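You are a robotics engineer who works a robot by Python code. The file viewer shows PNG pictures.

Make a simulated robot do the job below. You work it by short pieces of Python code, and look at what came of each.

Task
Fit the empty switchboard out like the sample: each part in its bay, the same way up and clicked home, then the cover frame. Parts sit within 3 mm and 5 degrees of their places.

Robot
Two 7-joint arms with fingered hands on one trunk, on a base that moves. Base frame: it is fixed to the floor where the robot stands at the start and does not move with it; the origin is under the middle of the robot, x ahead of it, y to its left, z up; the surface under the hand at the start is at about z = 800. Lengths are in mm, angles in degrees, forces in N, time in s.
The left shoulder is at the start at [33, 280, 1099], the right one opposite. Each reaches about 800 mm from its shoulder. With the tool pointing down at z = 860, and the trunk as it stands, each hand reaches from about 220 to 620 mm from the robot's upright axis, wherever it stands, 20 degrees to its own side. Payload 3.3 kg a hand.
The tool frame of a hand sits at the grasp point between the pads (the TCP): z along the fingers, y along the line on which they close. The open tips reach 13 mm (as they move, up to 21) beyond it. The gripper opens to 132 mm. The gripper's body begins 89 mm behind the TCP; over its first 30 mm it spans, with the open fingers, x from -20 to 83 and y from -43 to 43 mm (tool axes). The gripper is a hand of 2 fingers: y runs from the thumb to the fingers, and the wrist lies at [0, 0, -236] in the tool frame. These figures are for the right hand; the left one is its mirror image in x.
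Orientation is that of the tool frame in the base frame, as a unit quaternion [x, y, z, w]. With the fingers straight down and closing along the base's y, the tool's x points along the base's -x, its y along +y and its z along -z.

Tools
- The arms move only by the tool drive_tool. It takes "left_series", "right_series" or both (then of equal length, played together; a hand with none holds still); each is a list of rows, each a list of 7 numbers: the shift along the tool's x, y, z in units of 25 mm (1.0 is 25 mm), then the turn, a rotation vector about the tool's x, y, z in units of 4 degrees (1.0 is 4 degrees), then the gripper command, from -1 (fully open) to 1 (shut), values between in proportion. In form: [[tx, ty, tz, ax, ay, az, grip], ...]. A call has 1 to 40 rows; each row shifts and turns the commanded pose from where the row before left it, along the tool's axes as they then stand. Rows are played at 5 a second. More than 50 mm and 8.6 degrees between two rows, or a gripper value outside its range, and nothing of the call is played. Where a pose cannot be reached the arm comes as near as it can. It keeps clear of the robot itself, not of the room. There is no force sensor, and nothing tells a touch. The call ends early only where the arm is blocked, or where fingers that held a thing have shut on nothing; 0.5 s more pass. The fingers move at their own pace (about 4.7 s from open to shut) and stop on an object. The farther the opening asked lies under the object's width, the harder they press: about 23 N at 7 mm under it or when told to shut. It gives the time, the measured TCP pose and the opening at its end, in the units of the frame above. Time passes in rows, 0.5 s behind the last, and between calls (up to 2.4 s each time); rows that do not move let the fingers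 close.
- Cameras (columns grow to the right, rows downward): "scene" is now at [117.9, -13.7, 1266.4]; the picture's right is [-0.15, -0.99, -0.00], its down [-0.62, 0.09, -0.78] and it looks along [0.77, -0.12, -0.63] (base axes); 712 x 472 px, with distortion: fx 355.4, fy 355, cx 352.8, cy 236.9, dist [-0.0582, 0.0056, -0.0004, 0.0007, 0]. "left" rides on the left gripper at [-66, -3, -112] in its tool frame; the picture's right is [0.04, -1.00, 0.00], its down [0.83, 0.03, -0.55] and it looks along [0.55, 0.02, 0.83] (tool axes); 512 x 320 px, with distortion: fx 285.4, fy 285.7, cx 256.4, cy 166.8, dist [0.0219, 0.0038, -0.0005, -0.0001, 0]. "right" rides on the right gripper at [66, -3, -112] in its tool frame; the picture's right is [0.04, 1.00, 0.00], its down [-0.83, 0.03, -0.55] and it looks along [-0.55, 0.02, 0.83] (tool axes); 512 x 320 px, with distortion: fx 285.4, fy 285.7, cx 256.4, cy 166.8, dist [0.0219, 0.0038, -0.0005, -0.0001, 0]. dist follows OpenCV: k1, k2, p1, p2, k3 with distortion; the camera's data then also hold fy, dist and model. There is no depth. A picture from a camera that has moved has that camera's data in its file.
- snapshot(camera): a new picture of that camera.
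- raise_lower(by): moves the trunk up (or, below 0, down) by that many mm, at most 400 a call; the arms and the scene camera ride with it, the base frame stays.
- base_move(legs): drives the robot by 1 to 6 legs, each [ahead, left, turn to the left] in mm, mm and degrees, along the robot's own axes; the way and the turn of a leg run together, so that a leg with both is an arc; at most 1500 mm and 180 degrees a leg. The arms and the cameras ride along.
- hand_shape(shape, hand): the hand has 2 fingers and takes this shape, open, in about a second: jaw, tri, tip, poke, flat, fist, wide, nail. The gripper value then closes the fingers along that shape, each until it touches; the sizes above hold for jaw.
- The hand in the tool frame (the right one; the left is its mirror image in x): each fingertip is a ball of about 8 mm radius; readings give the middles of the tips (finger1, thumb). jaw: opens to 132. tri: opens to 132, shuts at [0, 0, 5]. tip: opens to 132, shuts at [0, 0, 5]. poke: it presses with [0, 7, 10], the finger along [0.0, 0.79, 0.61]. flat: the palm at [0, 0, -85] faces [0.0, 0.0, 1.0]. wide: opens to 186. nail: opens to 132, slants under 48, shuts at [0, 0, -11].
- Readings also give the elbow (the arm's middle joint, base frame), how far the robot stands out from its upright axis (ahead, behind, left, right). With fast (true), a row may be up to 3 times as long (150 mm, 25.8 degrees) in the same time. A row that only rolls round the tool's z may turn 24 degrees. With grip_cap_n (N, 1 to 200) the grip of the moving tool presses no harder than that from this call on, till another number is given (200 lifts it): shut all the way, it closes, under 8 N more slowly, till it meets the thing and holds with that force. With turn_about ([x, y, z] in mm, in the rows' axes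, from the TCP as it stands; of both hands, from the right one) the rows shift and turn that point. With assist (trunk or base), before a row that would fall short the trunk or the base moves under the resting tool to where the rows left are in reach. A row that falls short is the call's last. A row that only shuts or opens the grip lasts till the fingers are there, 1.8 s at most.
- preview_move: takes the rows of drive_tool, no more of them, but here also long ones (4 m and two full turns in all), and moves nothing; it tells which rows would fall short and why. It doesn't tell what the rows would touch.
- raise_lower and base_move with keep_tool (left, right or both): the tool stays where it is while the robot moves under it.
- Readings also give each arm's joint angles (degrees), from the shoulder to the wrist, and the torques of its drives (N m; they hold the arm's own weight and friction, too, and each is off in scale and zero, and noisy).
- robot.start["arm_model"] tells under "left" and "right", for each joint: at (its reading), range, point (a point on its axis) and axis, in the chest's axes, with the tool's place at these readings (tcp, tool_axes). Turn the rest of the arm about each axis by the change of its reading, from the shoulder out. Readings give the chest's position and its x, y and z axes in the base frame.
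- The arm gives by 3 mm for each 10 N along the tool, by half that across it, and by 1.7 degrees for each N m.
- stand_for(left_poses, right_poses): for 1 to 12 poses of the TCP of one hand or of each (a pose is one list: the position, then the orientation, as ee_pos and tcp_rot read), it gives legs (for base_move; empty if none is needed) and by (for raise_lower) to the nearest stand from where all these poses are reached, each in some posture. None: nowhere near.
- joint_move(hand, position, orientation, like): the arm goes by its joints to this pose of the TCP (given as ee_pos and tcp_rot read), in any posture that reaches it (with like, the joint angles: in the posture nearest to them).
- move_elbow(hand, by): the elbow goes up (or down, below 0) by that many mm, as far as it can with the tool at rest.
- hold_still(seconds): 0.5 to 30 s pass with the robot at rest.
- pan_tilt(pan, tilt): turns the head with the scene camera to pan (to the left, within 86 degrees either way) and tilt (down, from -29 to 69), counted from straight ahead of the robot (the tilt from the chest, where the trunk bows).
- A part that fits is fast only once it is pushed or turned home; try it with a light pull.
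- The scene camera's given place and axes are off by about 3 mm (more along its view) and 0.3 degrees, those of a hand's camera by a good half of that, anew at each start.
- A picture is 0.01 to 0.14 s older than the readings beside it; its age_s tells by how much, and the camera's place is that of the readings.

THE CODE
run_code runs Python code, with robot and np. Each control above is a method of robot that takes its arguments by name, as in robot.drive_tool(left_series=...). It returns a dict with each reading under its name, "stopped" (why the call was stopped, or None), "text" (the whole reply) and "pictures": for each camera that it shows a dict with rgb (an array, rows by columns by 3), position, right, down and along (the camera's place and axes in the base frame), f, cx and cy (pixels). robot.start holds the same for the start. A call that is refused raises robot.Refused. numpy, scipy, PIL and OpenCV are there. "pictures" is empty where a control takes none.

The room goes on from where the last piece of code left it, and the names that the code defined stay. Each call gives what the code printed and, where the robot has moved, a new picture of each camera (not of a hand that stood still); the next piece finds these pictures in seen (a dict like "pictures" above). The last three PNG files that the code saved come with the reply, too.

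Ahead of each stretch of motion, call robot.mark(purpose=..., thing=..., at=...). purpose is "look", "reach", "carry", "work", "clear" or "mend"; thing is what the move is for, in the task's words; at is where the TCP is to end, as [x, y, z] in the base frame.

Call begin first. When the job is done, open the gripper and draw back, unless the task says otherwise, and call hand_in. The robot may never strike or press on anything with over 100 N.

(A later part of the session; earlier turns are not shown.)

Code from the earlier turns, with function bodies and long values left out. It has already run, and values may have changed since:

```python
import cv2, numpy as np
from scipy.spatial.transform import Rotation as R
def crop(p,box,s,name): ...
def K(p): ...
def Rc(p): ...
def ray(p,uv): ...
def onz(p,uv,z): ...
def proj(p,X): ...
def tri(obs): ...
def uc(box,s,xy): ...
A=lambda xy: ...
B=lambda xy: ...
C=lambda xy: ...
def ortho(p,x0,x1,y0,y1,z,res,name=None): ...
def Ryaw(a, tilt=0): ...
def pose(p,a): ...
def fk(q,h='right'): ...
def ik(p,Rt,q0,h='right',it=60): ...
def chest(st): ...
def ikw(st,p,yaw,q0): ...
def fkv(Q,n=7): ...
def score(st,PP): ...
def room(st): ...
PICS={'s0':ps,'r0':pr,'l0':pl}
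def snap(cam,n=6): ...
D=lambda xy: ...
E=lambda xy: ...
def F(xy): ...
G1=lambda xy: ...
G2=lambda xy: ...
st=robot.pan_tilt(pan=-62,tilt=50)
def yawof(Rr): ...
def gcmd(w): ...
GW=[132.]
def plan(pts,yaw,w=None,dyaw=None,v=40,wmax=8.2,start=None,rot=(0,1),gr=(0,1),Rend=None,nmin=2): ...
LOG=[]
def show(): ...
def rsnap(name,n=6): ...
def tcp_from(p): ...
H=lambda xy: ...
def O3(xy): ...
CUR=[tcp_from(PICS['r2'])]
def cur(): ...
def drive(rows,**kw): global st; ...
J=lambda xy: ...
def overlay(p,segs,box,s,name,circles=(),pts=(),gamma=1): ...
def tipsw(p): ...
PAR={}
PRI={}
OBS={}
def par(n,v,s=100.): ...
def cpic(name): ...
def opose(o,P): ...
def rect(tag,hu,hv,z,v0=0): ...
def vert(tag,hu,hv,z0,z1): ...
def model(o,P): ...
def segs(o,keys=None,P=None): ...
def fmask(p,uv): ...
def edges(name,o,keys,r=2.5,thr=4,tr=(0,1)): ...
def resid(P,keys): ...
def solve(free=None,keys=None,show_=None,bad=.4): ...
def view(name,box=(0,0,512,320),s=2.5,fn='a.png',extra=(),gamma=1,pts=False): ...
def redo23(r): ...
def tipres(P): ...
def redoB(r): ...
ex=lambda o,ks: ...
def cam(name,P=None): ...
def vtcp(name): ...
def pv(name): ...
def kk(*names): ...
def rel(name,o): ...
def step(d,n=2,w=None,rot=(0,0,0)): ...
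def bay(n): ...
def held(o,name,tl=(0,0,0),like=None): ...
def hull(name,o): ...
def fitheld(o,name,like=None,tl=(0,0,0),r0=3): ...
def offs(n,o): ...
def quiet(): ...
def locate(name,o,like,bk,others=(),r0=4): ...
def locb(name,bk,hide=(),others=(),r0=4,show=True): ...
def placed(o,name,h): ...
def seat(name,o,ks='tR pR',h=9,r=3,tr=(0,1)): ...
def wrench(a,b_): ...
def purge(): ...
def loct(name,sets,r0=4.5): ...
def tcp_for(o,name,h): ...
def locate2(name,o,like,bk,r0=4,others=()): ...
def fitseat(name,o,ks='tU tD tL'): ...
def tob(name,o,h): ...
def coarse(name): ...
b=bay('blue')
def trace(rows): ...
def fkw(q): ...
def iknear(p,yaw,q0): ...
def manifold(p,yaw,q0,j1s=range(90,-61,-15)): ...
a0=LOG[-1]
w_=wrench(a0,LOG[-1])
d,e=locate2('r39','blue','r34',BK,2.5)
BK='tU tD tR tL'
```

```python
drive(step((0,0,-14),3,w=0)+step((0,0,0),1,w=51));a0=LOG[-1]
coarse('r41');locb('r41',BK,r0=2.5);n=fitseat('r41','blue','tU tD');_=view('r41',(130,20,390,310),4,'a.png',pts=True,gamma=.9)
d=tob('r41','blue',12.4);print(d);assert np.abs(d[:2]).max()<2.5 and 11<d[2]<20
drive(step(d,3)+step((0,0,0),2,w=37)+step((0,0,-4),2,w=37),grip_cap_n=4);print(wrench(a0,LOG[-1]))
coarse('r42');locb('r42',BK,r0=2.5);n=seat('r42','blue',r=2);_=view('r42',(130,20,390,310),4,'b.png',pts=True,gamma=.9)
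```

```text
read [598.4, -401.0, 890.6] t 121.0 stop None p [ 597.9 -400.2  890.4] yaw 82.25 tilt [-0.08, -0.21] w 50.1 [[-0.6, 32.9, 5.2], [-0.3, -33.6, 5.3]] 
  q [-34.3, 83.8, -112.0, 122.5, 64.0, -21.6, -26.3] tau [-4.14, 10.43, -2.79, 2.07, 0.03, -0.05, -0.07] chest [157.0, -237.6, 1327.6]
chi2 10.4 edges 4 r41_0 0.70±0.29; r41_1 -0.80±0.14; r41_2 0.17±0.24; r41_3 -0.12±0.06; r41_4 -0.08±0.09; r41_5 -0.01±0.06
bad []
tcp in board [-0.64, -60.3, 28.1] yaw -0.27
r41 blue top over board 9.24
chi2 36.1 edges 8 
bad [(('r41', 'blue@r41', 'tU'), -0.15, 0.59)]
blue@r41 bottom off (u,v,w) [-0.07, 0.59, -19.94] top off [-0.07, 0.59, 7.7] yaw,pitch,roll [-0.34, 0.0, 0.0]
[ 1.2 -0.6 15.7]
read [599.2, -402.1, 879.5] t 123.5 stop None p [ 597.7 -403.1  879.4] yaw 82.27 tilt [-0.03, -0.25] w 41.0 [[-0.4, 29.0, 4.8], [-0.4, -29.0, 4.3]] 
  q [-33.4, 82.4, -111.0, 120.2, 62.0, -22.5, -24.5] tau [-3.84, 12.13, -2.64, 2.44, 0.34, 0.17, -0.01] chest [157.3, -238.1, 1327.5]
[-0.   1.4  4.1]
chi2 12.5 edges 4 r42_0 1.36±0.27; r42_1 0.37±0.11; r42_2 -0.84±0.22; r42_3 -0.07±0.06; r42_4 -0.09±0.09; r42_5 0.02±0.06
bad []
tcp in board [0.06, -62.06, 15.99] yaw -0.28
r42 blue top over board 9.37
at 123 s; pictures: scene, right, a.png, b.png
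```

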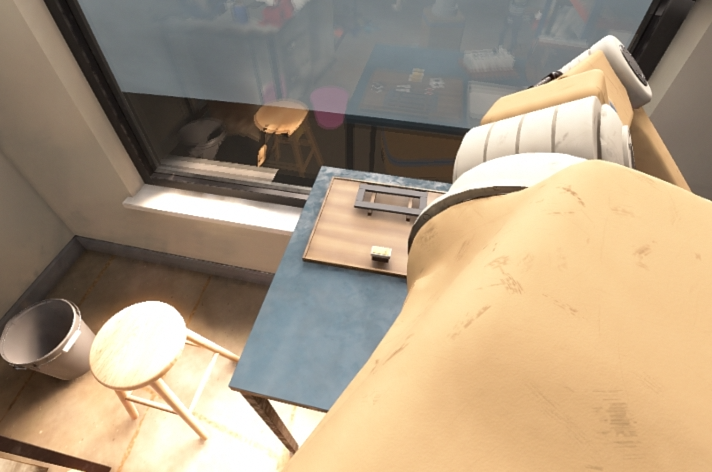

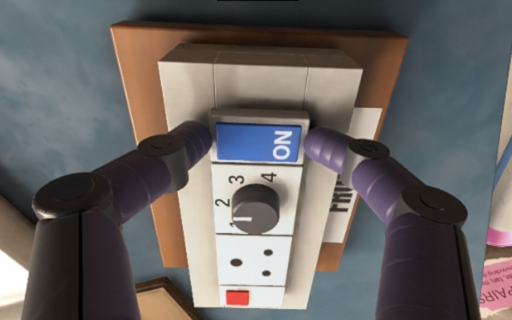

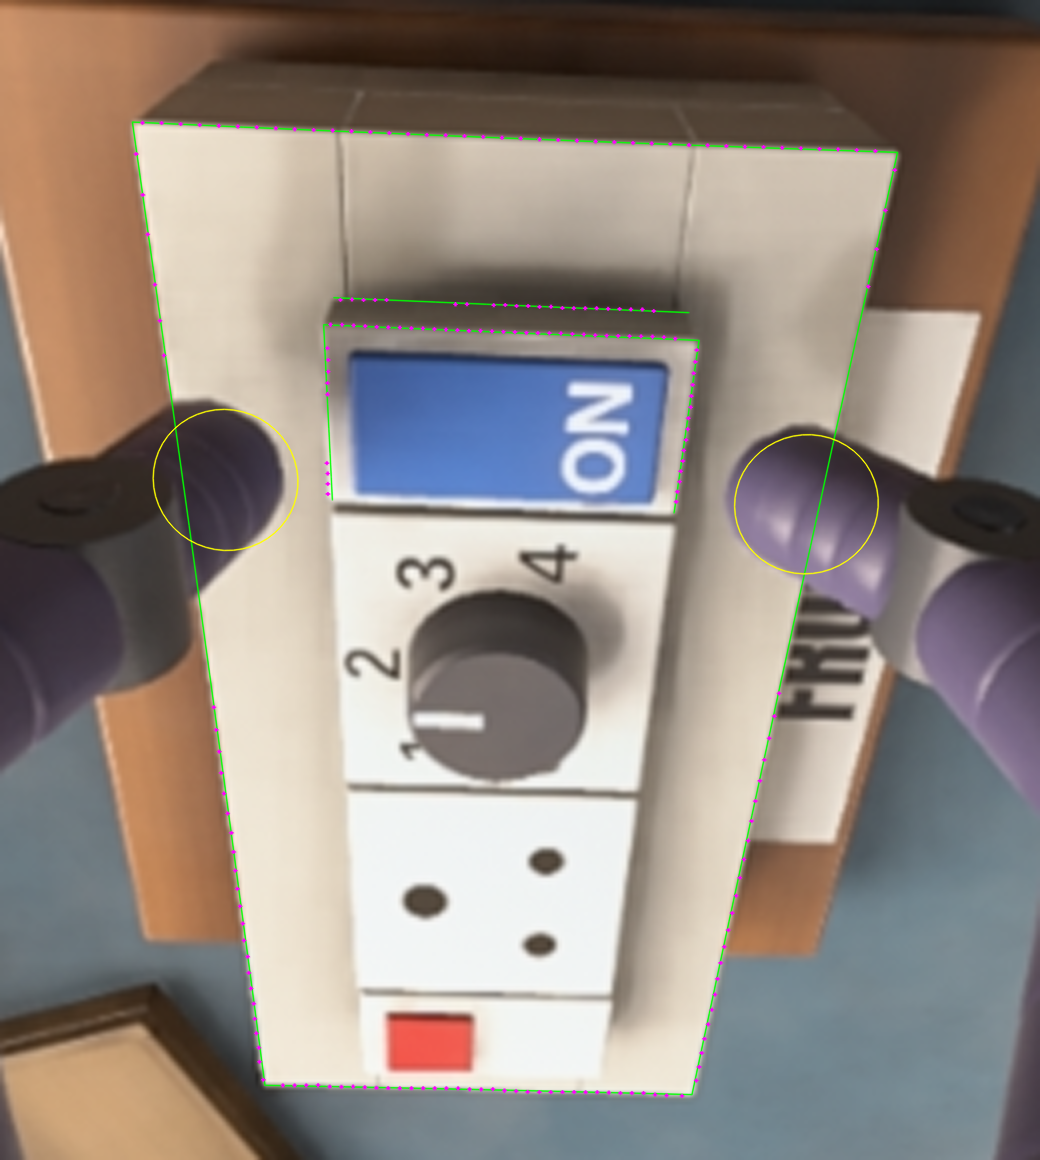

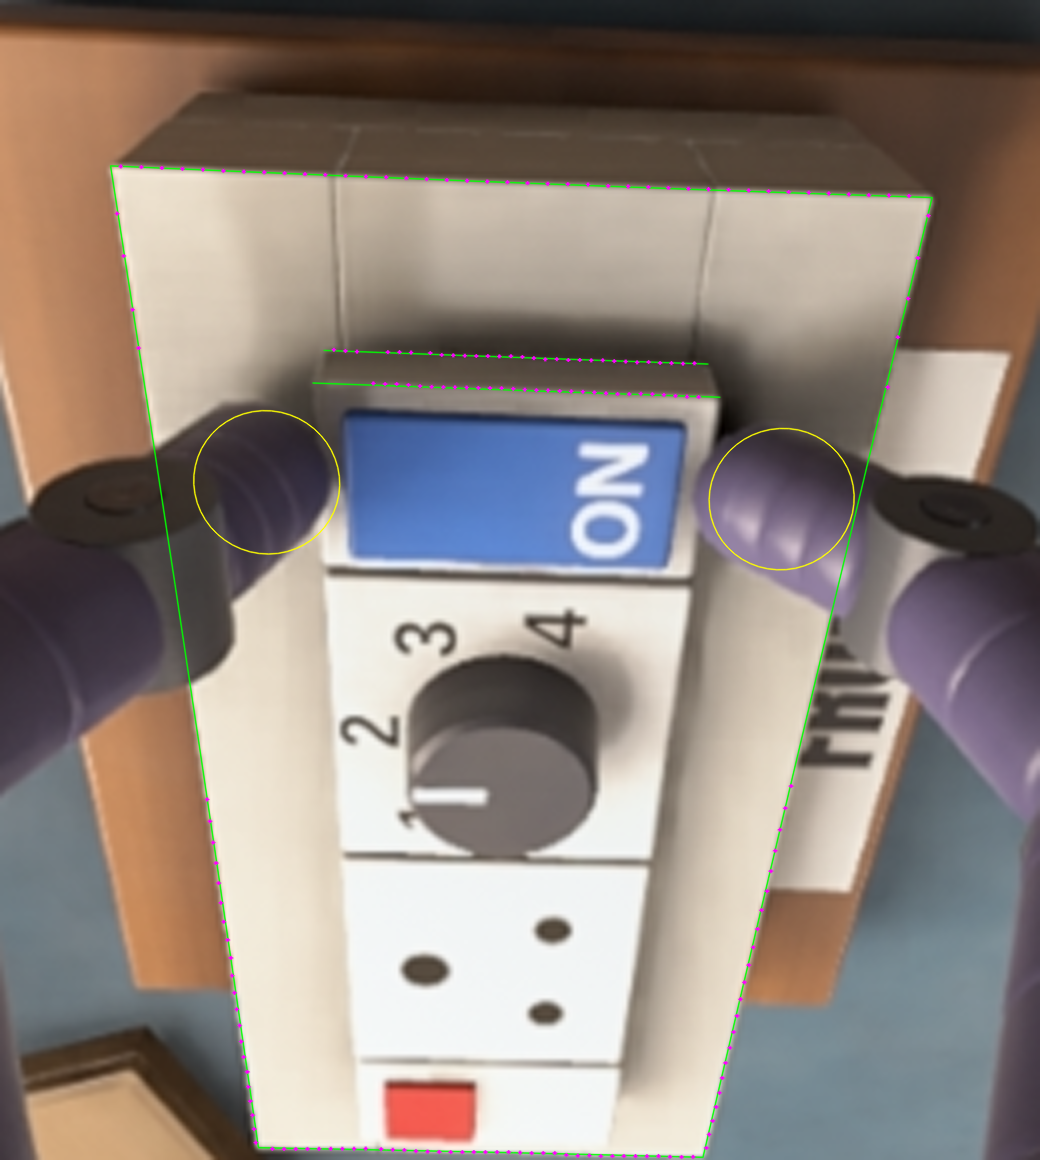

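```python
purge()
c2,c3,c24=cpic('r2'),cpic('r3'),cpic('r24')
Xb,e_=tri([(c2,H((509,657))),(c3,H((966,667)))]);print(Xb,e_)
Xf,e_=tri([(c2,H((97,231))),(c24,H((111,173))),(cpic('r34'),(304.5,20))]);print(Xf,e_)
tf,Rf=opose('frame@b',PAR)
for uv in[(509,657),(1000,487),(512,644),(1000,478)]: print(Rf.T@(onz(c2,H(uv),Xf[2])-tf))
c,Rt=vtcp('r42');tg=tf+[0,0,26];GW0=GW[0];GW[0]=50
rows=step((0,0,0),1,w=50)+plan([c+[0,0,70],tg+[0,0,70],tg],PAR['frame@ba']+90,w=97,gr=(0,.7),start=(c,Rt),v=40,rot=(.2,.9));GW[0]=GW0
print(len(rows),robot.preview_move(right_series=rows+step((0,0,28),2,w=97))['text']);print(trace(rows))
```

```text
[ 987.3 -125.8  827.9] [0.2, 0.2]
[ 713.6 -211.3  814.4] [1.0, 0.4, 1.4]
[  73.5 -179.5  -14.4]
[ 79.  115.8 -14.4]
[  64.3 -171.2  -14.4]
[ 73.1 117.1 -14.4]
20 right hand would fall short: row 21, 22 (row 21: the arm is stretched; short by 6.0 mm and 0.0 degrees; the last pose is in reach with the trunk moved by -150.0 mm; with assist the robot looks for a place from which the rows are in reach)
right fingertips at the last pose, as now bent (base frame): [[854.0, 13.0, 823.0], [910.0, 29.0, 822.0]]
[[ 597.7 -403.1  879.4   82.3]
 [ 597.9 -402.9  883.5   82.3]
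 [ 599.9 -399.9  895.4   82.3]
 [ 607.7 -388.4  910.6   82.3]
 [ 622.2 -366.7  923.3   82.3]
 [ 642.4 -336.8  932.    83. ]
 [ 664.3 -304.3  936.6   84.8]
 [ 686.3 -271.6  938.6   86.8]
 [ 708.4 -238.8  938.8   88.9]
 [ 730.4 -206.1  937.8 -269. ]
 [ 752.5 -173.4  935.9 -267. ]
 [ 774.5 -140.7  932.9 -264.9]
 [ 796.4 -108.1  928.7 -262.8]
 [ 818.2  -75.8  922.8 -260.7]
 [ 839.7  -43.8  914.2 -258.7]
 [ 859.3  -14.8  901.9 -256.6]
 [ 873.1    5.8  886.8 -255. ]
 [ 880.4   16.6  870.8 -254.3]
 [ 882.3   19.5  858.9 -254.3]
 [ 882.4   19.7  854.7 -254.3]]
at 123 s; pictures: scene
```

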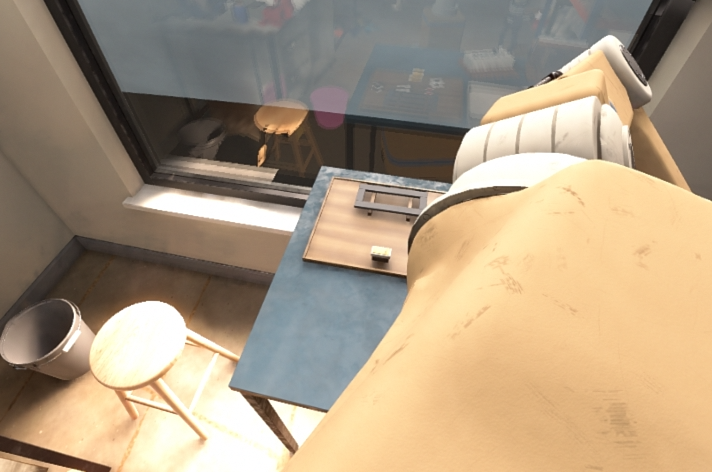

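```python
tg=tf+[0,0,72];GW[0]=50
rows=step((0,0,0),1,w=50)+plan([c+[0,0,70],tg+[-12,-18,35],tg],PAR['frame@ba']+90,w=96,gr=(0,.7),start=(c,Rt),v=40,rot=(.2,.9))
pv_=robot.preview_move(right_series=rows)['text'];print(len(rows),pv_);assert pv_.startswith('every')
robot.mark(purpose='reach',thing='cover frame',at=[float(x) for x in tf])
drive(rows,grip_cap_n=200)
def trunk(by,**kw):
    global st
    st=robot.raise_lower(by=by,**kw);LOG.append({k:v for k,v in st.items() if k!='pictures'});CUR[0]=tcp_from(robot.snapshot(camera='right')['pictures']['right']);show()
assert not st['stopped']
trunk(-45)
rsnap('r43');cam('r43');_=view('r43',extra=ex('frame@b','tU tD tL tR iU iD iL iR'))
```

```text
20 every row is in reach
right fingertips at the last pose, as now bent (base frame): [[854.0, 14.0, 896.0], [910.0, 30.0, 896.0]]
read [882.7, 23.3, 902.9] t 131.8 stop None p [881.8  21.4 902.7] yaw -254.37 tilt [-0.23, 0.15] w 95.3 [[-0.3, 54.6, 5.4], [-0.2, -55.6, 4.8]] 
  q [71.0, 57.2, -133.1, 17.5, -49.5, 49.0, -33.3] tau [6.66, 6.81, 1.04, -4.01, -0.08, -0.06, -0.02] chest [159.1, -234.4, 1327.7]
t 133.0 stop None p [881.6  22.8 856.8] yaw -254.31 tilt [-0.25, 0.07] w 95.3 [[-0.3, 54.6, 5.4], [-0.2, -55.6, 4.8]] 
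  q [72.7, 58.8, -134.0, 21.2, -47.9, 47.2, -31.5] tau [5.9, 5.24, 0.86, -4.79, 0.07, 0.05, 0.07] chest [159.4, -235.6, 1282.6]
at 133 s; pictures: scene, right, left, a.png
```

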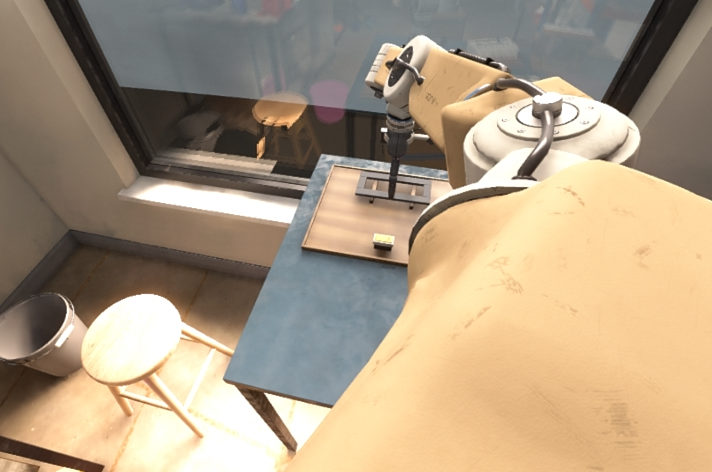

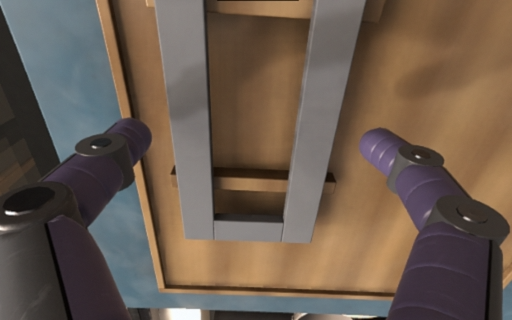

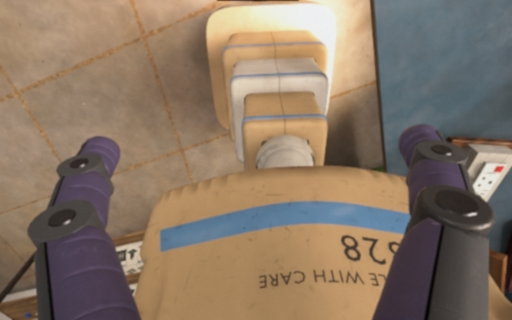

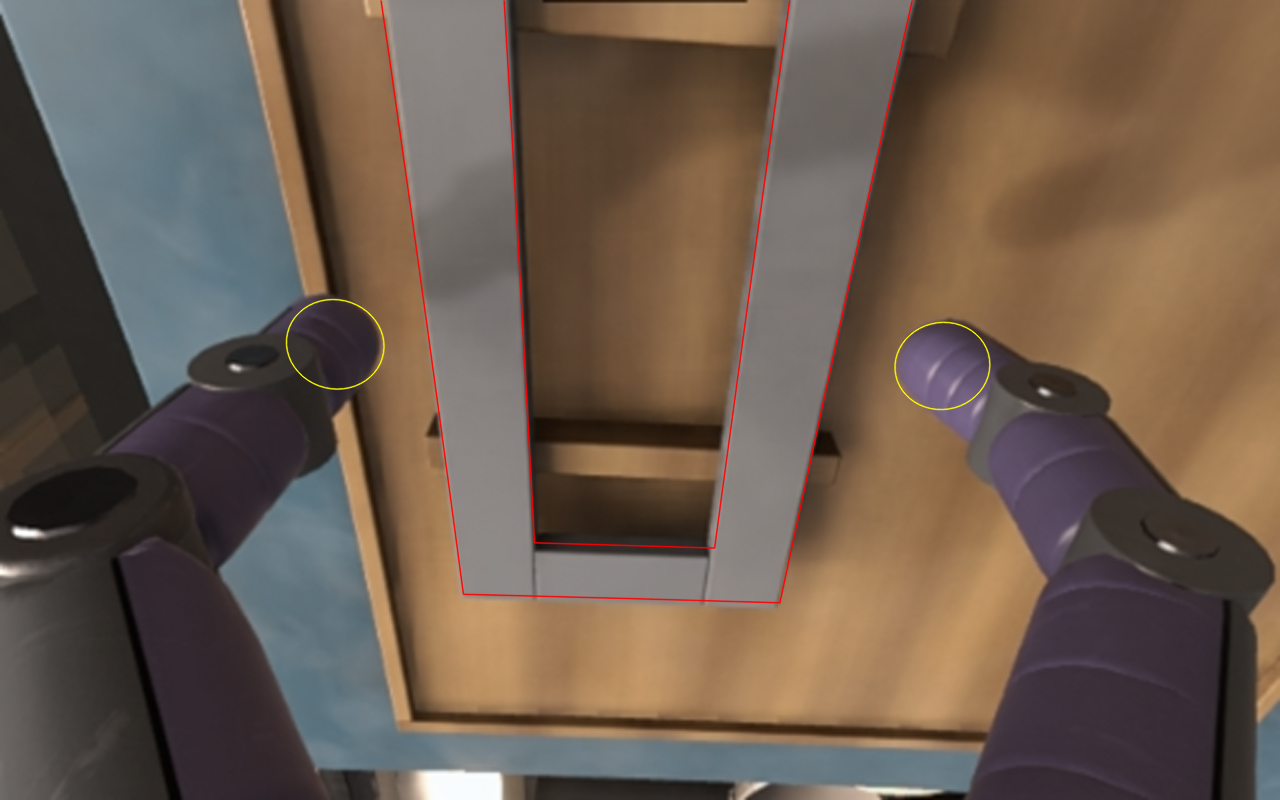

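```python
PAR['fl']=149.5;PRI['fl']=(149.5,3)
with quiet():
    for r in(4,2):
        edges('r43','frame@b','tU tD tL iU',r);solve(pv('r43'),kk('r43'))
    edges('r43','frame@b','iL',2);edges('r43','frame@b','jD jU jL',1.5);edges('r15','frame@b','iL',2);edges('r2','frame','iL iR',1.2)
    edges('r32','frame@b','tL iL iD pL',1.5);edges('r24','frame@b','tD tR iR pD iU',2)
    edges('r34','frame@b','tD tL tR',4)
for k in [('r2','frame','tL'),('r15','blue','tU'),('r15','blue','vUR')]: OBS.pop(k,None)
use=['s0','s1','r0','r1','r2','r3','r4','r6','r7','r13','r15','r17','r18','r22','r24','r26','r27','r32','r34','r35','r41','r43']
ks=kk(*use);objs={k[1] for k in ks}
free=[n for n in PAR if ('_' not in n and '@' not in n) or ('_' in n and n.split('_')[0] in use) or any(n in [o+a for a in('x','y','z','a','rx','ry')] for o in objs)]
solve(free,ks,lambda n:'_' not in n and 'red' not in n and n[:2]!='ms');rel('r43','frame@b');_=view('r43',(120,0,400,260),4,pts=True)
```

```text
chi2 605.6 edges 247 mr0 -0.06±0.34; mr1 1.50±0.61; mr2 2.75±0.99; mr3 -0.09±0.05; mr4 0.02±0.06; mr5 -0.04±0.08; biasr 0.09±0.02; fr 0.00±0.00; biass 0.19±0.03; fs -0.00±0.00; W1 23.84±0.07; W2 47.87±0.11; H 44.80±0.10; T 9.21±0.08; D 18.48±0.12; inx 2.91±0.05; iny 1.96±0.05; ztop 837.55±1.11; sockx 793.47±0.35; socky 26.66±0.36; socka -2.80±0.14; regx 741.15±0.31; regy -100.53±0.34; rega -96.42±0.12; bluex 768.95±0.45; bluey 125.55±0.48; bluea 142.15±0.17; framex 883.44±0.48; framey 18.92±0.42; framea 14.59±0.11; boardx 606.67±0.38; boardy -340.98±0.38; boarda -7.50±0.08; framez 829.08±1.17; FL 186.80±0.44; FH 87.94±0.25; fl 149.75±0.37; fh 47.29±0.14; FT 7.81±0.09; boardz 863.03±1.12; BL 185.71±0.39; BH 87.63±0.19; bh 40.89±0.10; pitch 24.64±0.05; wall 3.22±0.04; frame@bx 884.15±0.44; frame@by 19.60±0.42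; frame@bz 829.42±1.12; frame@ba 15.49±0.11
bad [(('r3', 'red', 'vUR'), -0.42, 0.04), (('r15', 'blue', 'bD'), 0.47, 0.06), (('r15', 'blue', 'vDL'), -0.47, 0.05), (('r43', 'frame@b', 'jL'), -0.73, 0.27), (('r32', 'frame@b', 'tL'), 0.59, 0.12), (('r32', 'frame@b', 'pL'), -1.44, 0.11), (('r24', 'frame@b', 'iR'), 0.68, 0.79)]
tcp [881.6  21.3 857.2] yaw -253.97 frame@b in tool [2.29, -2.11, 27.75]
at 133 s; pictures: a.png
```

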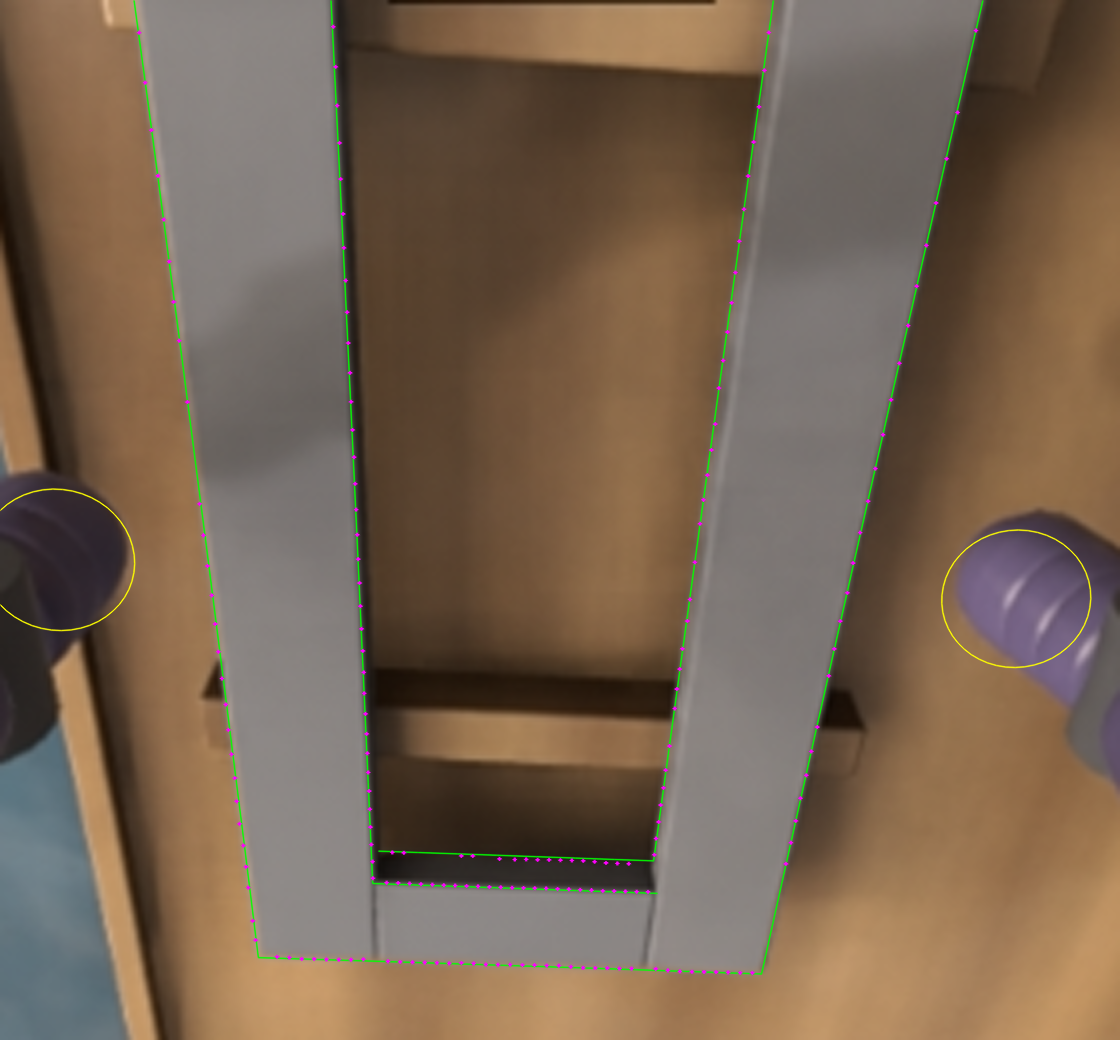

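```python
PAR['FT']=7.1
drive(step((2.2,-2.1,26.8),4,rot=(0,0,.5))+step((0,0,0),1))
loct('r44',[('frame@b','tU tD tL iU')],r0=5)
t,Rt=vtcp('r44');d=Rt.inv().apply(opose('frame@b',PAR)[0]-t)-[0,0,1.1];print(d);_=view('r44',pts=True)
assert np.abs(d).max()<3
rows=(step((0,0,d[2]),1) if abs(d[2])>1 else [])+step((0,0,0),2,w=78)
drive(rows)
rsnap('r45');n45,fr=held('frame','r45',(d[0],.2,1.1));_=view('r45',fn='b.png',extra=ex(n45,'tU tD tL iU iD iL'))
```

```text
read [885.2, 20.0, 830.5] t 134.8 stop None p [885.   20.  831.4] yaw -254.36 tilt [-0.27, 0.07] w 95.3 [[-0.3, 54.6, 5.4], [-0.2, -55.6, 4.8]] 
  q [64.6, 56.0, -138.4, 16.4, -33.6, 53.8, -19.1] tau [6.27, 7.8, 0.72, -4.94, 0.03, 0.02, 0.02] chest [159.4, -235.4, 1282.6]
chi2 18.4 edges 4 r44_0 0.11±0.22; r44_1 0.20±0.37; r44_2 -0.28±0.13; r44_3 0.03±0.08; r44_4 0.22±0.08; r44_5 -0.33±0.06
bad []
tcp [884.7  20.  831.1] yaw -253.97 frame@b in tool [0.19, 0.66, 1.71]
[0.2 0.7 0.6]
read [885.2, 20.1, 830.3] t 136.5 stop None p [884.9  20.1 831.2] yaw -254.35 tilt [-0.27, 0.07] w 80.7 [[-0.1, 48.1, 4.6], [-0.3, -49.5, 4.9]] 
  q [64.6, 56.0, -138.3, 16.4, -33.7, 53.8, -19.1] tau [5.97, 8.48, 0.62, -5.1, -0.01, -0.03, -0.05] chest [159.5, -235.3, 1282.6]
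at 137 s; pictures: scene, right, a.png, b.png
```

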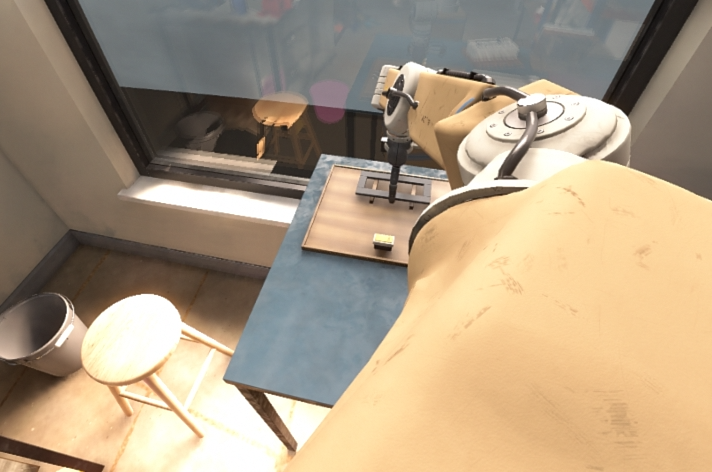

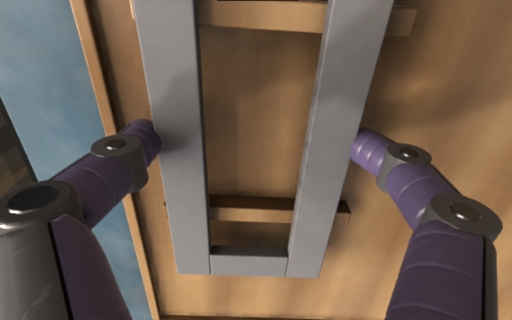

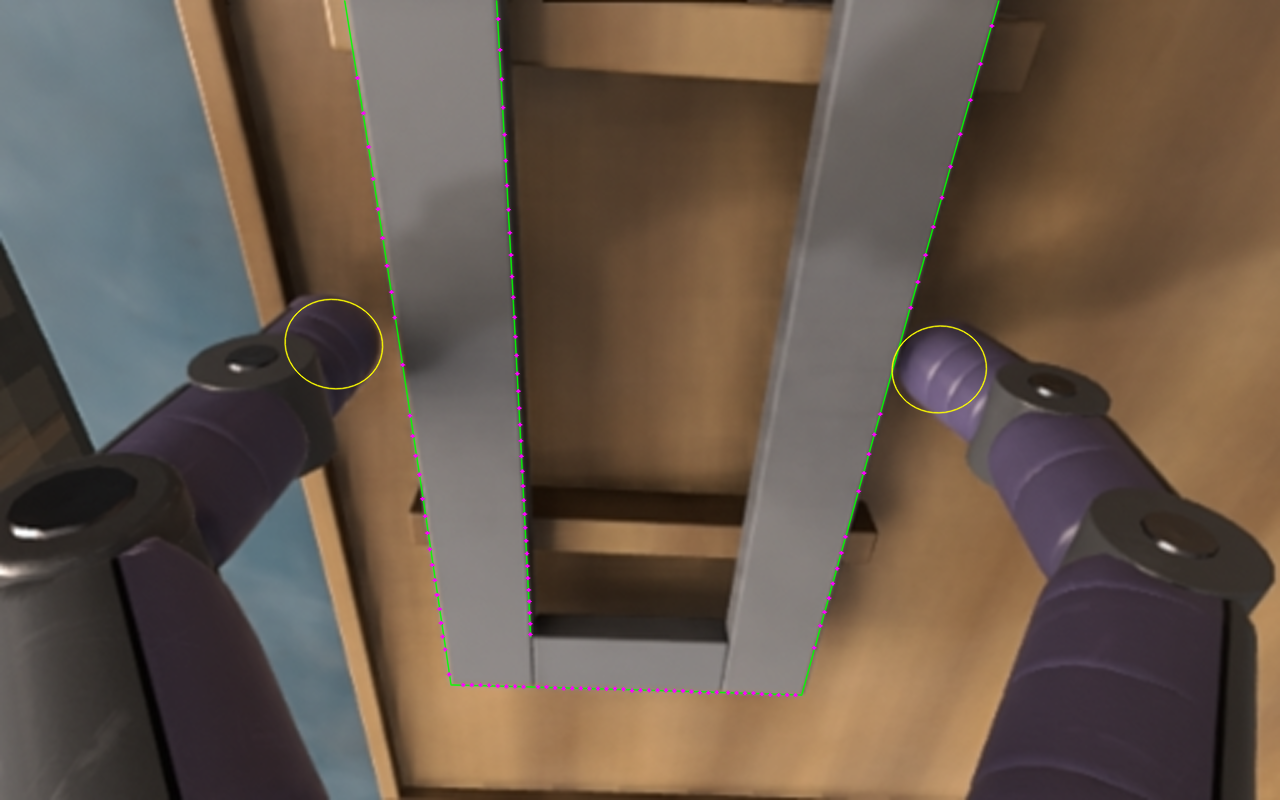

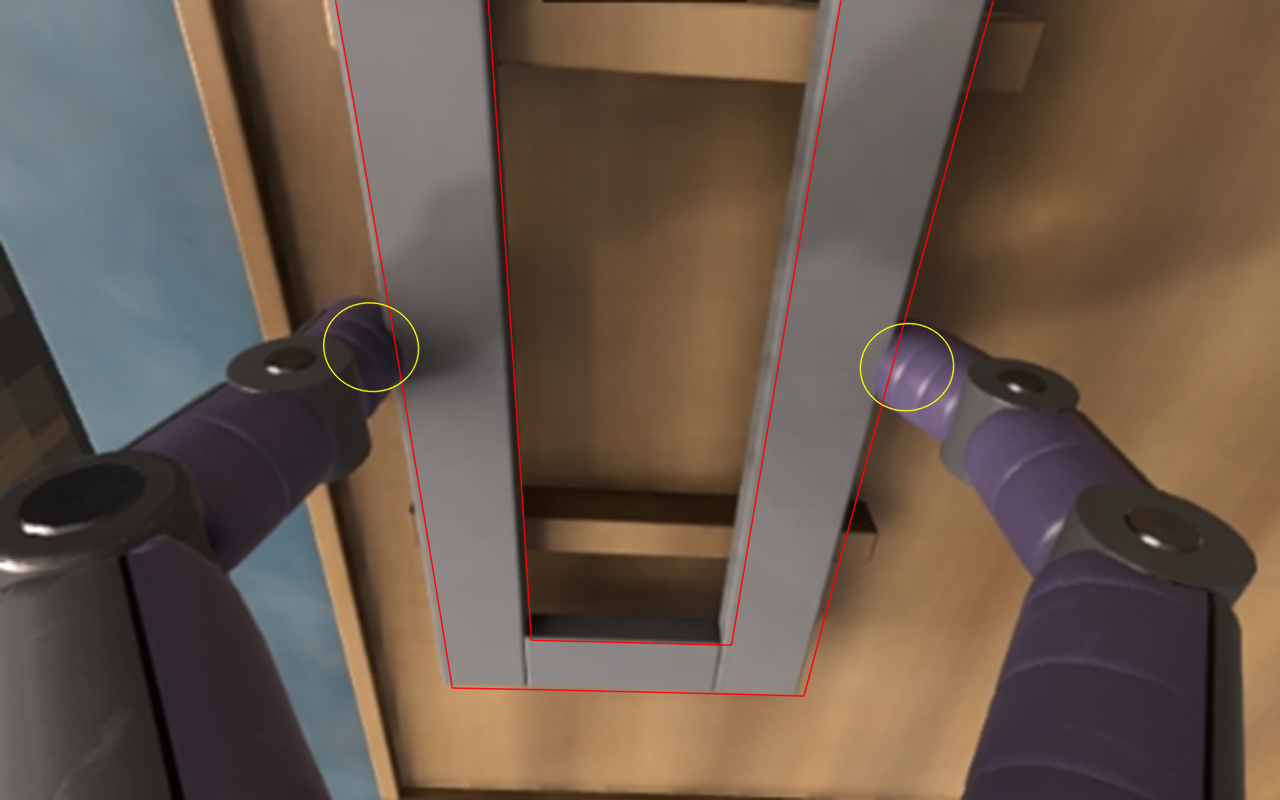

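```python
def fitframe(name,like=None,tl=(0,0,0),r0=2.5,ks='tU tD tL iU iL'):
    for k in kk(name):
        if k[1].startswith('frame'): OBS.pop(k)
    n,fr=held('frame',name,tl,like);PICS[name]['hide']=[]
    with quiet():
        for r in(r0,1.5): edges(name,n,ks,r);solve(fr,[k for k in kk(name) if k[1]==n])
    solve(fr,[k for k in kk(name) if k[1]==n],lambda n:1);rel(name,n)
    print('rot in tool',(vtcp(name)[1].inv()*R.from_matrix(opose(n,PAR)[1])*Ryaw(90)).as_rotvec(degrees=True).round(2).tolist());return n
n45=fitframe('r45',tl=(.2,-.8,1.7))
tb=opose('board',PAR)[0]
robot.mark(purpose='carry',thing='cover frame',at=[float(tb[0]),float(tb[1]),872])
trunk(45)
rsnap('r46');n46=fitframe('r46',like='r45');_=view('r46',pts=True)
tg=tb+[0,0,45];c=cur()[0];yw=PAR['boarda']+90
rows=plan([c+[-15,-20,55],tg+[10,14,30],tg],yw,rot=(.1,.85),v=32)+step((0,0,16),3)
print(len(rows),robot.preview_move(right_series=rows+step((0,0,27),2))['text']);print(robot.preview_move(right_series=rows)['text']);print(trace(rows))
```

```text
chi2 6.9 edges 5 frame@r45x 886.32±0.07; frame@r45y 19.81±0.23; frame@r45z 829.79±0.09; frame@r45a -344.89±0.04; frame@r45ry 0.07±0.14; frame@r45rx 0.13±0.11
bad []
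tcp [884.9  20.1 831.2] yaw -254.35 frame@r45 in tool [0.62, -1.27, 1.44]
rot in tool [0.2, -0.2, 0.54]
t 137.7 stop None p [885.9  20.1 875.2] yaw -254.28 tilt [-0.25, 0.24] w 81.1 [[-0.1, 48.1, 4.6], [0.2, -51.3, 3.1]] 
  q [64.3, 55.9, -138.4, 16.5, -33.5, 53.7, -18.9] tau [6.25, 7.6, 0.44, -5.27, 0.01, 0.03, 0.05] chest [158.5, -234.9, 1326.4]
chi2 13.9 edges 5 frame@r46x 887.54±0.07; frame@r46y 19.11±0.23; frame@r46z 874.64±0.10; frame@r46a 15.24±0.04; frame@r46ry 0.19±0.16; frame@r46rx -0.00±0.11
bad []
tcp [885.9  20.1 875.2] yaw -254.28 frame@r46 in tool [1.44, -1.32, 0.6]
rot in tool [0.06, -0.23, 0.48]
23 right hand would fall short: row 24, 25 (row 24: joint 2, 3 at its end (1 is at the shoulder); short by 8.0 mm and 0.0 degrees; another posture of the arm reaches the last pose; with assist the robot looks for a place from which the rows are in reach)
right fingertips at the last pose, as now bent (base frame): [[556.0, -333.0, 857.0], [654.0, -346.0, 858.0]]
every row is in reach
right fingertips at the last pose, as now bent (base frame): [[556.0, -333.0, 884.0], [654.0, -347.0, 885.0]]
[[ 885.    19.   878.1 -254.3]
 [ 881.7   14.6  885.9 -254.3]
 [ 874.4    5.2  896.3 -254.7]
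 [ 862.5  -10.3  906.9 -255.9]
 [ 846.   -31.8  916.1 -257.7]
 [ 826.9  -56.3  923.  -259.5]
 [ 807.7  -81.2  927.7 -261.3]
 [ 788.2 -106.2  930.8 -263.2]
 [ 768.8 -131.2  932.8 -265. ]
 [ 749.3 -156.3  933.9 -266.8]
 [ 729.8 -181.5  934.5 -268.6]
 [ 710.3 -206.6  934.6   89.6]
 [ 690.8 -231.7  934.1   87.7]
 [ 671.3 -256.8  932.9   85.9]
 [ 651.9 -281.9  930.6   84.1]
 [ 634.5 -304.4  926.9   82.9]
 [ 621.3 -321.6  922.1   82.5]
 [ 612.3 -333.4  916.3   82.5]
 [ 607.8 -339.5  910.6   82.5]
 [ 606.7 -341.   908.    82.5]
 [ 606.7 -341.   902.7   82.5]
 [ 606.7 -341.   897.4   82.5]
 [ 606.7 -341.   892.    82.5]]
at 138 s; pictures: scene, right, left, a.png
```

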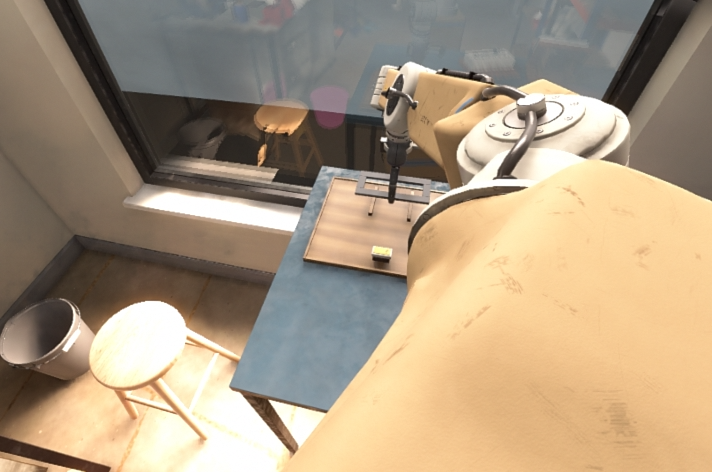

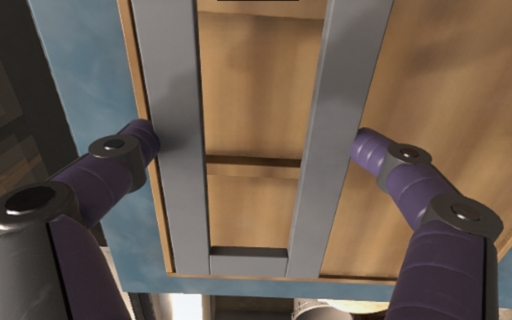

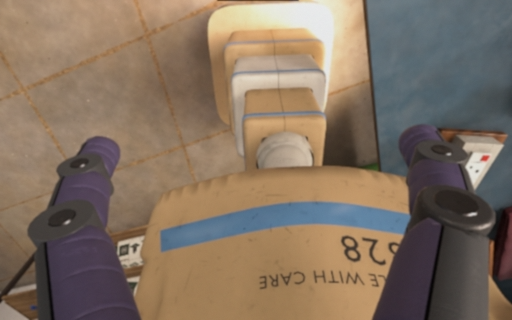

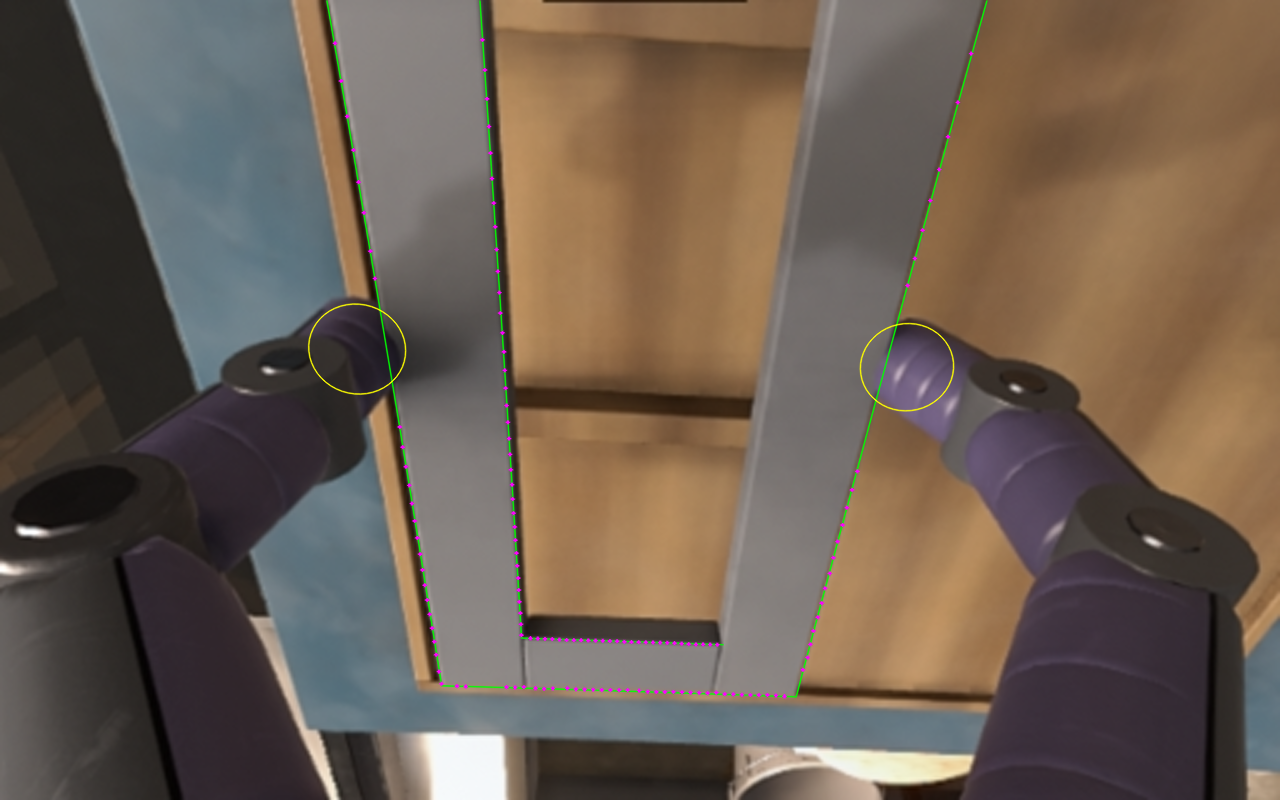

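```python
for p_ in[(607,-341,935),(607,-341,908),(607,-341,872),(650,-284,930)]:
    print(p_);manifold(p_,82.5,[80,141,-146,130,-31,-28,-26])
```

```text
(607, -341, 935)
    [  90.  166. -119.  137.  -69.  -21.  -27.] err 0 mg -19 [ 522. -507. 1315.]
    [  75.  156. -130.  137.  -45.  -21.  -27.] err 0 mg -9 [ 567. -485. 1378.]
    [  60.  143. -140.  137.  -21.  -21.  -27.] err 0 mg 4 [ 621. -435. 1421.]
    [  45.  129. -145.  137.    3.  -21.  -26.] err 0 mg 2 [ 670. -370. 1433.]
    [  30.  117. -146.  137.   22.  -21.  -26.] err 0 mg 1 [ 702. -313. 1419.]
    [  15.  109. -141.  137.   36.  -21.  -26.] err 0 mg 6 [ 717. -275. 1398.]
    [   0.  105. -132.  137.   44.  -21.  -26.] err 0 mg 7 [ 724. -253. 1381.]
    [ -15.  102. -121.  137.   50.  -21.  -26.] err 0 mg 7 [ 727. -239. 1367.]
    [ -30.  101. -109.  137.   54.  -21.  -26.] err 0 mg 7 [ 729. -228. 1356.]
    [-45. 100. -97. 137.  58. -21. -26.] err 0 mg 7 [ 729. -220. 1346.]
    [-60. 100. -85. 137.  61. -21. -26.] err 0 mg 6 [ 729. -213. 1336.]
(607, -341, 908)
    [  90.  163. -128.  133.  -60.  -25.  -31.] err 0 mg -16 [ 535. -503. 1311.]
    [  75.  150. -140.  133.  -35.  -23.  -29.] err 0 mg -3 [ 593. -471. 1370.]
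    [  60.  133. -149.  133.   -8.  -23.  -27.] err 0 mg -2 [ 655. -408. 1401.]
    [  45.  117. -153.  133.   15.  -23.  -25.] err 0 mg -6 [ 699. -338. 1397.]
    [  30.  107. -150.  133.   30.  -23.  -24.] err 0 mg -3 [ 719. -291. 1377.]
    [  15.  102. -141.  133.   39.  -24.  -23.] err 0 mg 6 [ 725. -266. 1362.]
    [   0.   99. -130.  133.   44.  -24.  -22.] err 0 mg 11 [ 728. -252. 1351.]
    [ -15.   98. -117.  133.   47.  -24.  -22.] err 0 mg 11 [ 729. -243. 1344.]
    [ -30.   97. -104.  133.   50.  -24.  -22.] err 0 mg 11 [ 730. -236. 1337.]
    [-45.  97. -91. 133.  52. -24. -22.] err 0 mg 11 [ 730. -231. 1331.]
    [-60.  97. -78. 133.  54. -24. -22.] err 0 mg 6 [ 730. -225. 1325.]
(607, -341, 872)
    [  90.  157. -140.  127.  -46.  -27.  -36.] err 0 mg -10 [ 560. -492. 1307.]
    [  75.  137. -154.  127.  -17.  -25.  -30.] err 0 mg -7 [ 639. -437. 1357.]
    [  60.  114. -165.  127.   14.  -25.  -23.] err 0 mg -18 [ 704. -343. 1359.]
    [  45.   99. -165.  127.   33.  -26.  -19.] err 0 mg -18 [ 725. -279. 1334.]
    [  30.   94. -154.  127.   39.  -26.  -18.] err 0 mg -7 [ 728. -261. 1323.]
    [  15.   93. -141.  127.   41.  -27.  -18.] err 0 mg 6 [ 728. -255. 1318.]
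    [   0.   92. -127.  127.   42.  -27.  -18.] err 0 mg 17 [ 729. -251. 1316.]
    [ -15.   92. -112.  127.   43.  -27.  -17.] err 0 mg 17 [ 729. -249. 1314.]
    [-30.  92. -98. 127.  43. -27. -17.] err 0 mg 17 [ 729. -247. 1313.]
    [-45.  92. -83. 127.  44. -27. -17.] err 0 mg 17 [ 729. -245. 1311.]
    [-60.  92. -69. 127.  45. -27. -17.] err 0 mg 6 [ 729. -244. 1310.]
(650, -284, 930)
    [  90.  147. -119.  133.  -67.  -20.  -12.] err 0 mg -0 [ 609. -464. 1314.]
    [  75.  140. -123.  133.  -49.  -18.  -11.] err 0 mg 7 [ 638. -437. 1367.]
    [  60.  132. -125.  134.  -31.  -18.  -10.] err 0 mg 10 [ 664. -396. 1404.]
    [  45.  126. -124.  134.  -16.  -18.   -9.] err 0 mg 10 [ 684. -351. 1424.]
    [  30.  121. -120.  134.   -3.  -17.   -8.] err 0 mg 10 [ 698. -309. 1431.]
    [  15.  117. -114.  134.    7.  -17.   -7.] err 0 mg 10 [ 708. -273. 1430.]
    [   0.  115. -107.  134.   16.  -18.   -6.] err 0 mg 10 [ 713. -242. 1424.]
    [-15. 113. -99. 134.  25. -18.  -6.] err 0 mg 10 [ 717. -215. 1414.]
    [-30. 113. -90. 134.  32. -18.  -5.] err 0 mg 10 [ 718. -191. 1402.]
    [-45. 113. -82. 133.  40. -18.  -4.] err 0 mg 11 [ 718. -168. 1387.]
    [-60. 114. -74. 133.  48. -18.  -4.] err 0 mg 6 [ 716. -147. 1368.]
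at 138 s; pictures: none, as the robot has not moved
```

```python
for dz in (18,20,22,24,27):
    rw=plan([c+[-15,-20,55],tg+[10,14,30],tg],yw,rot=(.1,.85),v=32)+step((0,0,dz),4)
    print(908-dz,robot.preview_move(right_series=rw)['text'].split('\n')[0][:150])
```

```text
890 every row is in reach
888 every row is in reach
886 every row is in reach
884 every row is in reach
881 right hand would fall short: row 24 (row 24: joint 2, 3 at its end (1 is at the shoulder); short by 6.0 mm and 0.0 degrees; another posture of the arm
at 138 s; pictures: scene
```

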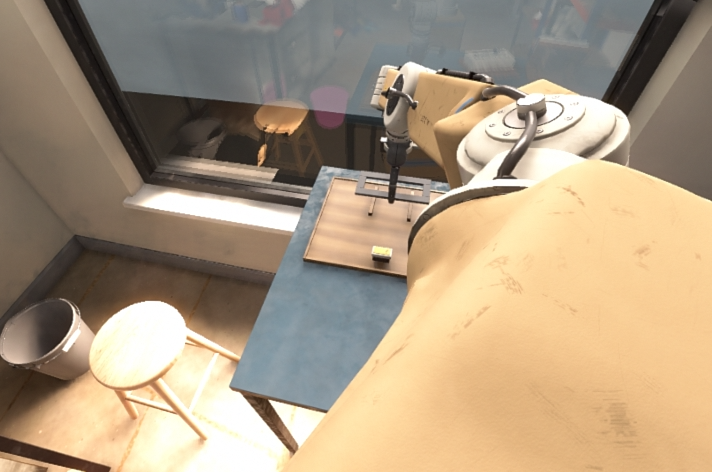

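```python
rows=plan([c+[-15,-20,55],(688,-236,932)],yw+4,rot=(.1,1),v=32)
drive(rows);print(st['right_elbow']);assert not st['stopped'] and st['right_grip_width']>79
st=robot.move_elbow(hand='right',by=110);CUR[0]=tcp_from(robot.snapshot(camera='right')['pictures']['right']);show();print(st['right_elbow'],st['text'][:200])
rsnap('r47');n47=fitframe('r47',like='r46');_=view('r47',pts=True)
```

```text
read [684.4, -234.7, 931.9] t 141.7 stop None p [ 684.6 -235.2  931.5] yaw 86.10 tilt [0.12, -0.15] w 81.1 [[-0.1, 48.1, 4.6], [0.2, -50.2, 5.0]] 
  q [77.0, 130.6, -116.3, 128.0, -54.9, -14.4, -6.6] tau [-2.95, 3.06, 3.09, 0.31, -0.02, 0.04, -0.06] chest [157.7, -238.1, 1327.8]
[666.6, -399.4, 1355.1]
t 143.2 stop None p [ 685.1 -233.6  932.2] yaw 86.03 tilt [0.07, -0.12] w 81.1 [[-0.1, 48.1, 4.6], [0.2, -50.2, 5.0]] 
  q [27.3, 119.4, -103.1, 128.8, -15.6, -11.7, -1.0] tau [-0.94, 13.58, 1.01, 0.51, 0.04, -0.09, -0.06] chest [156.8, -234.9, 1328.2]
[701.3, -290.9, 1432.2] time: 143.2
left_ee_pos: [111.8, 41.4, 1331.6]
left_tcp_rot: [-0.698, 0.716, 0.0, -0.002]
left_grip_width: 132.0
left_shape: jaw
left_fingertips: [[0.3, 74.6, 5.0], [0.1, -74.9, 4.9]]
left_joint angle
chi2 10.3 edges 5 frame@r47x 686.86±0.05; frame@r47y -232.97±0.23; frame@r47z 930.34±0.12; frame@r47a -4.35±0.05; frame@r47ry -0.08±0.15; frame@r47rx 0.06±0.12
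bad []
tcp [ 685.1 -233.6  932.2] yaw 86.03 frame@r47 in tool [-0.76, -1.68, 1.9]
rot in tool [0.01, 0.06, 0.38]
at 143 s; pictures: scene, right, a.png
```

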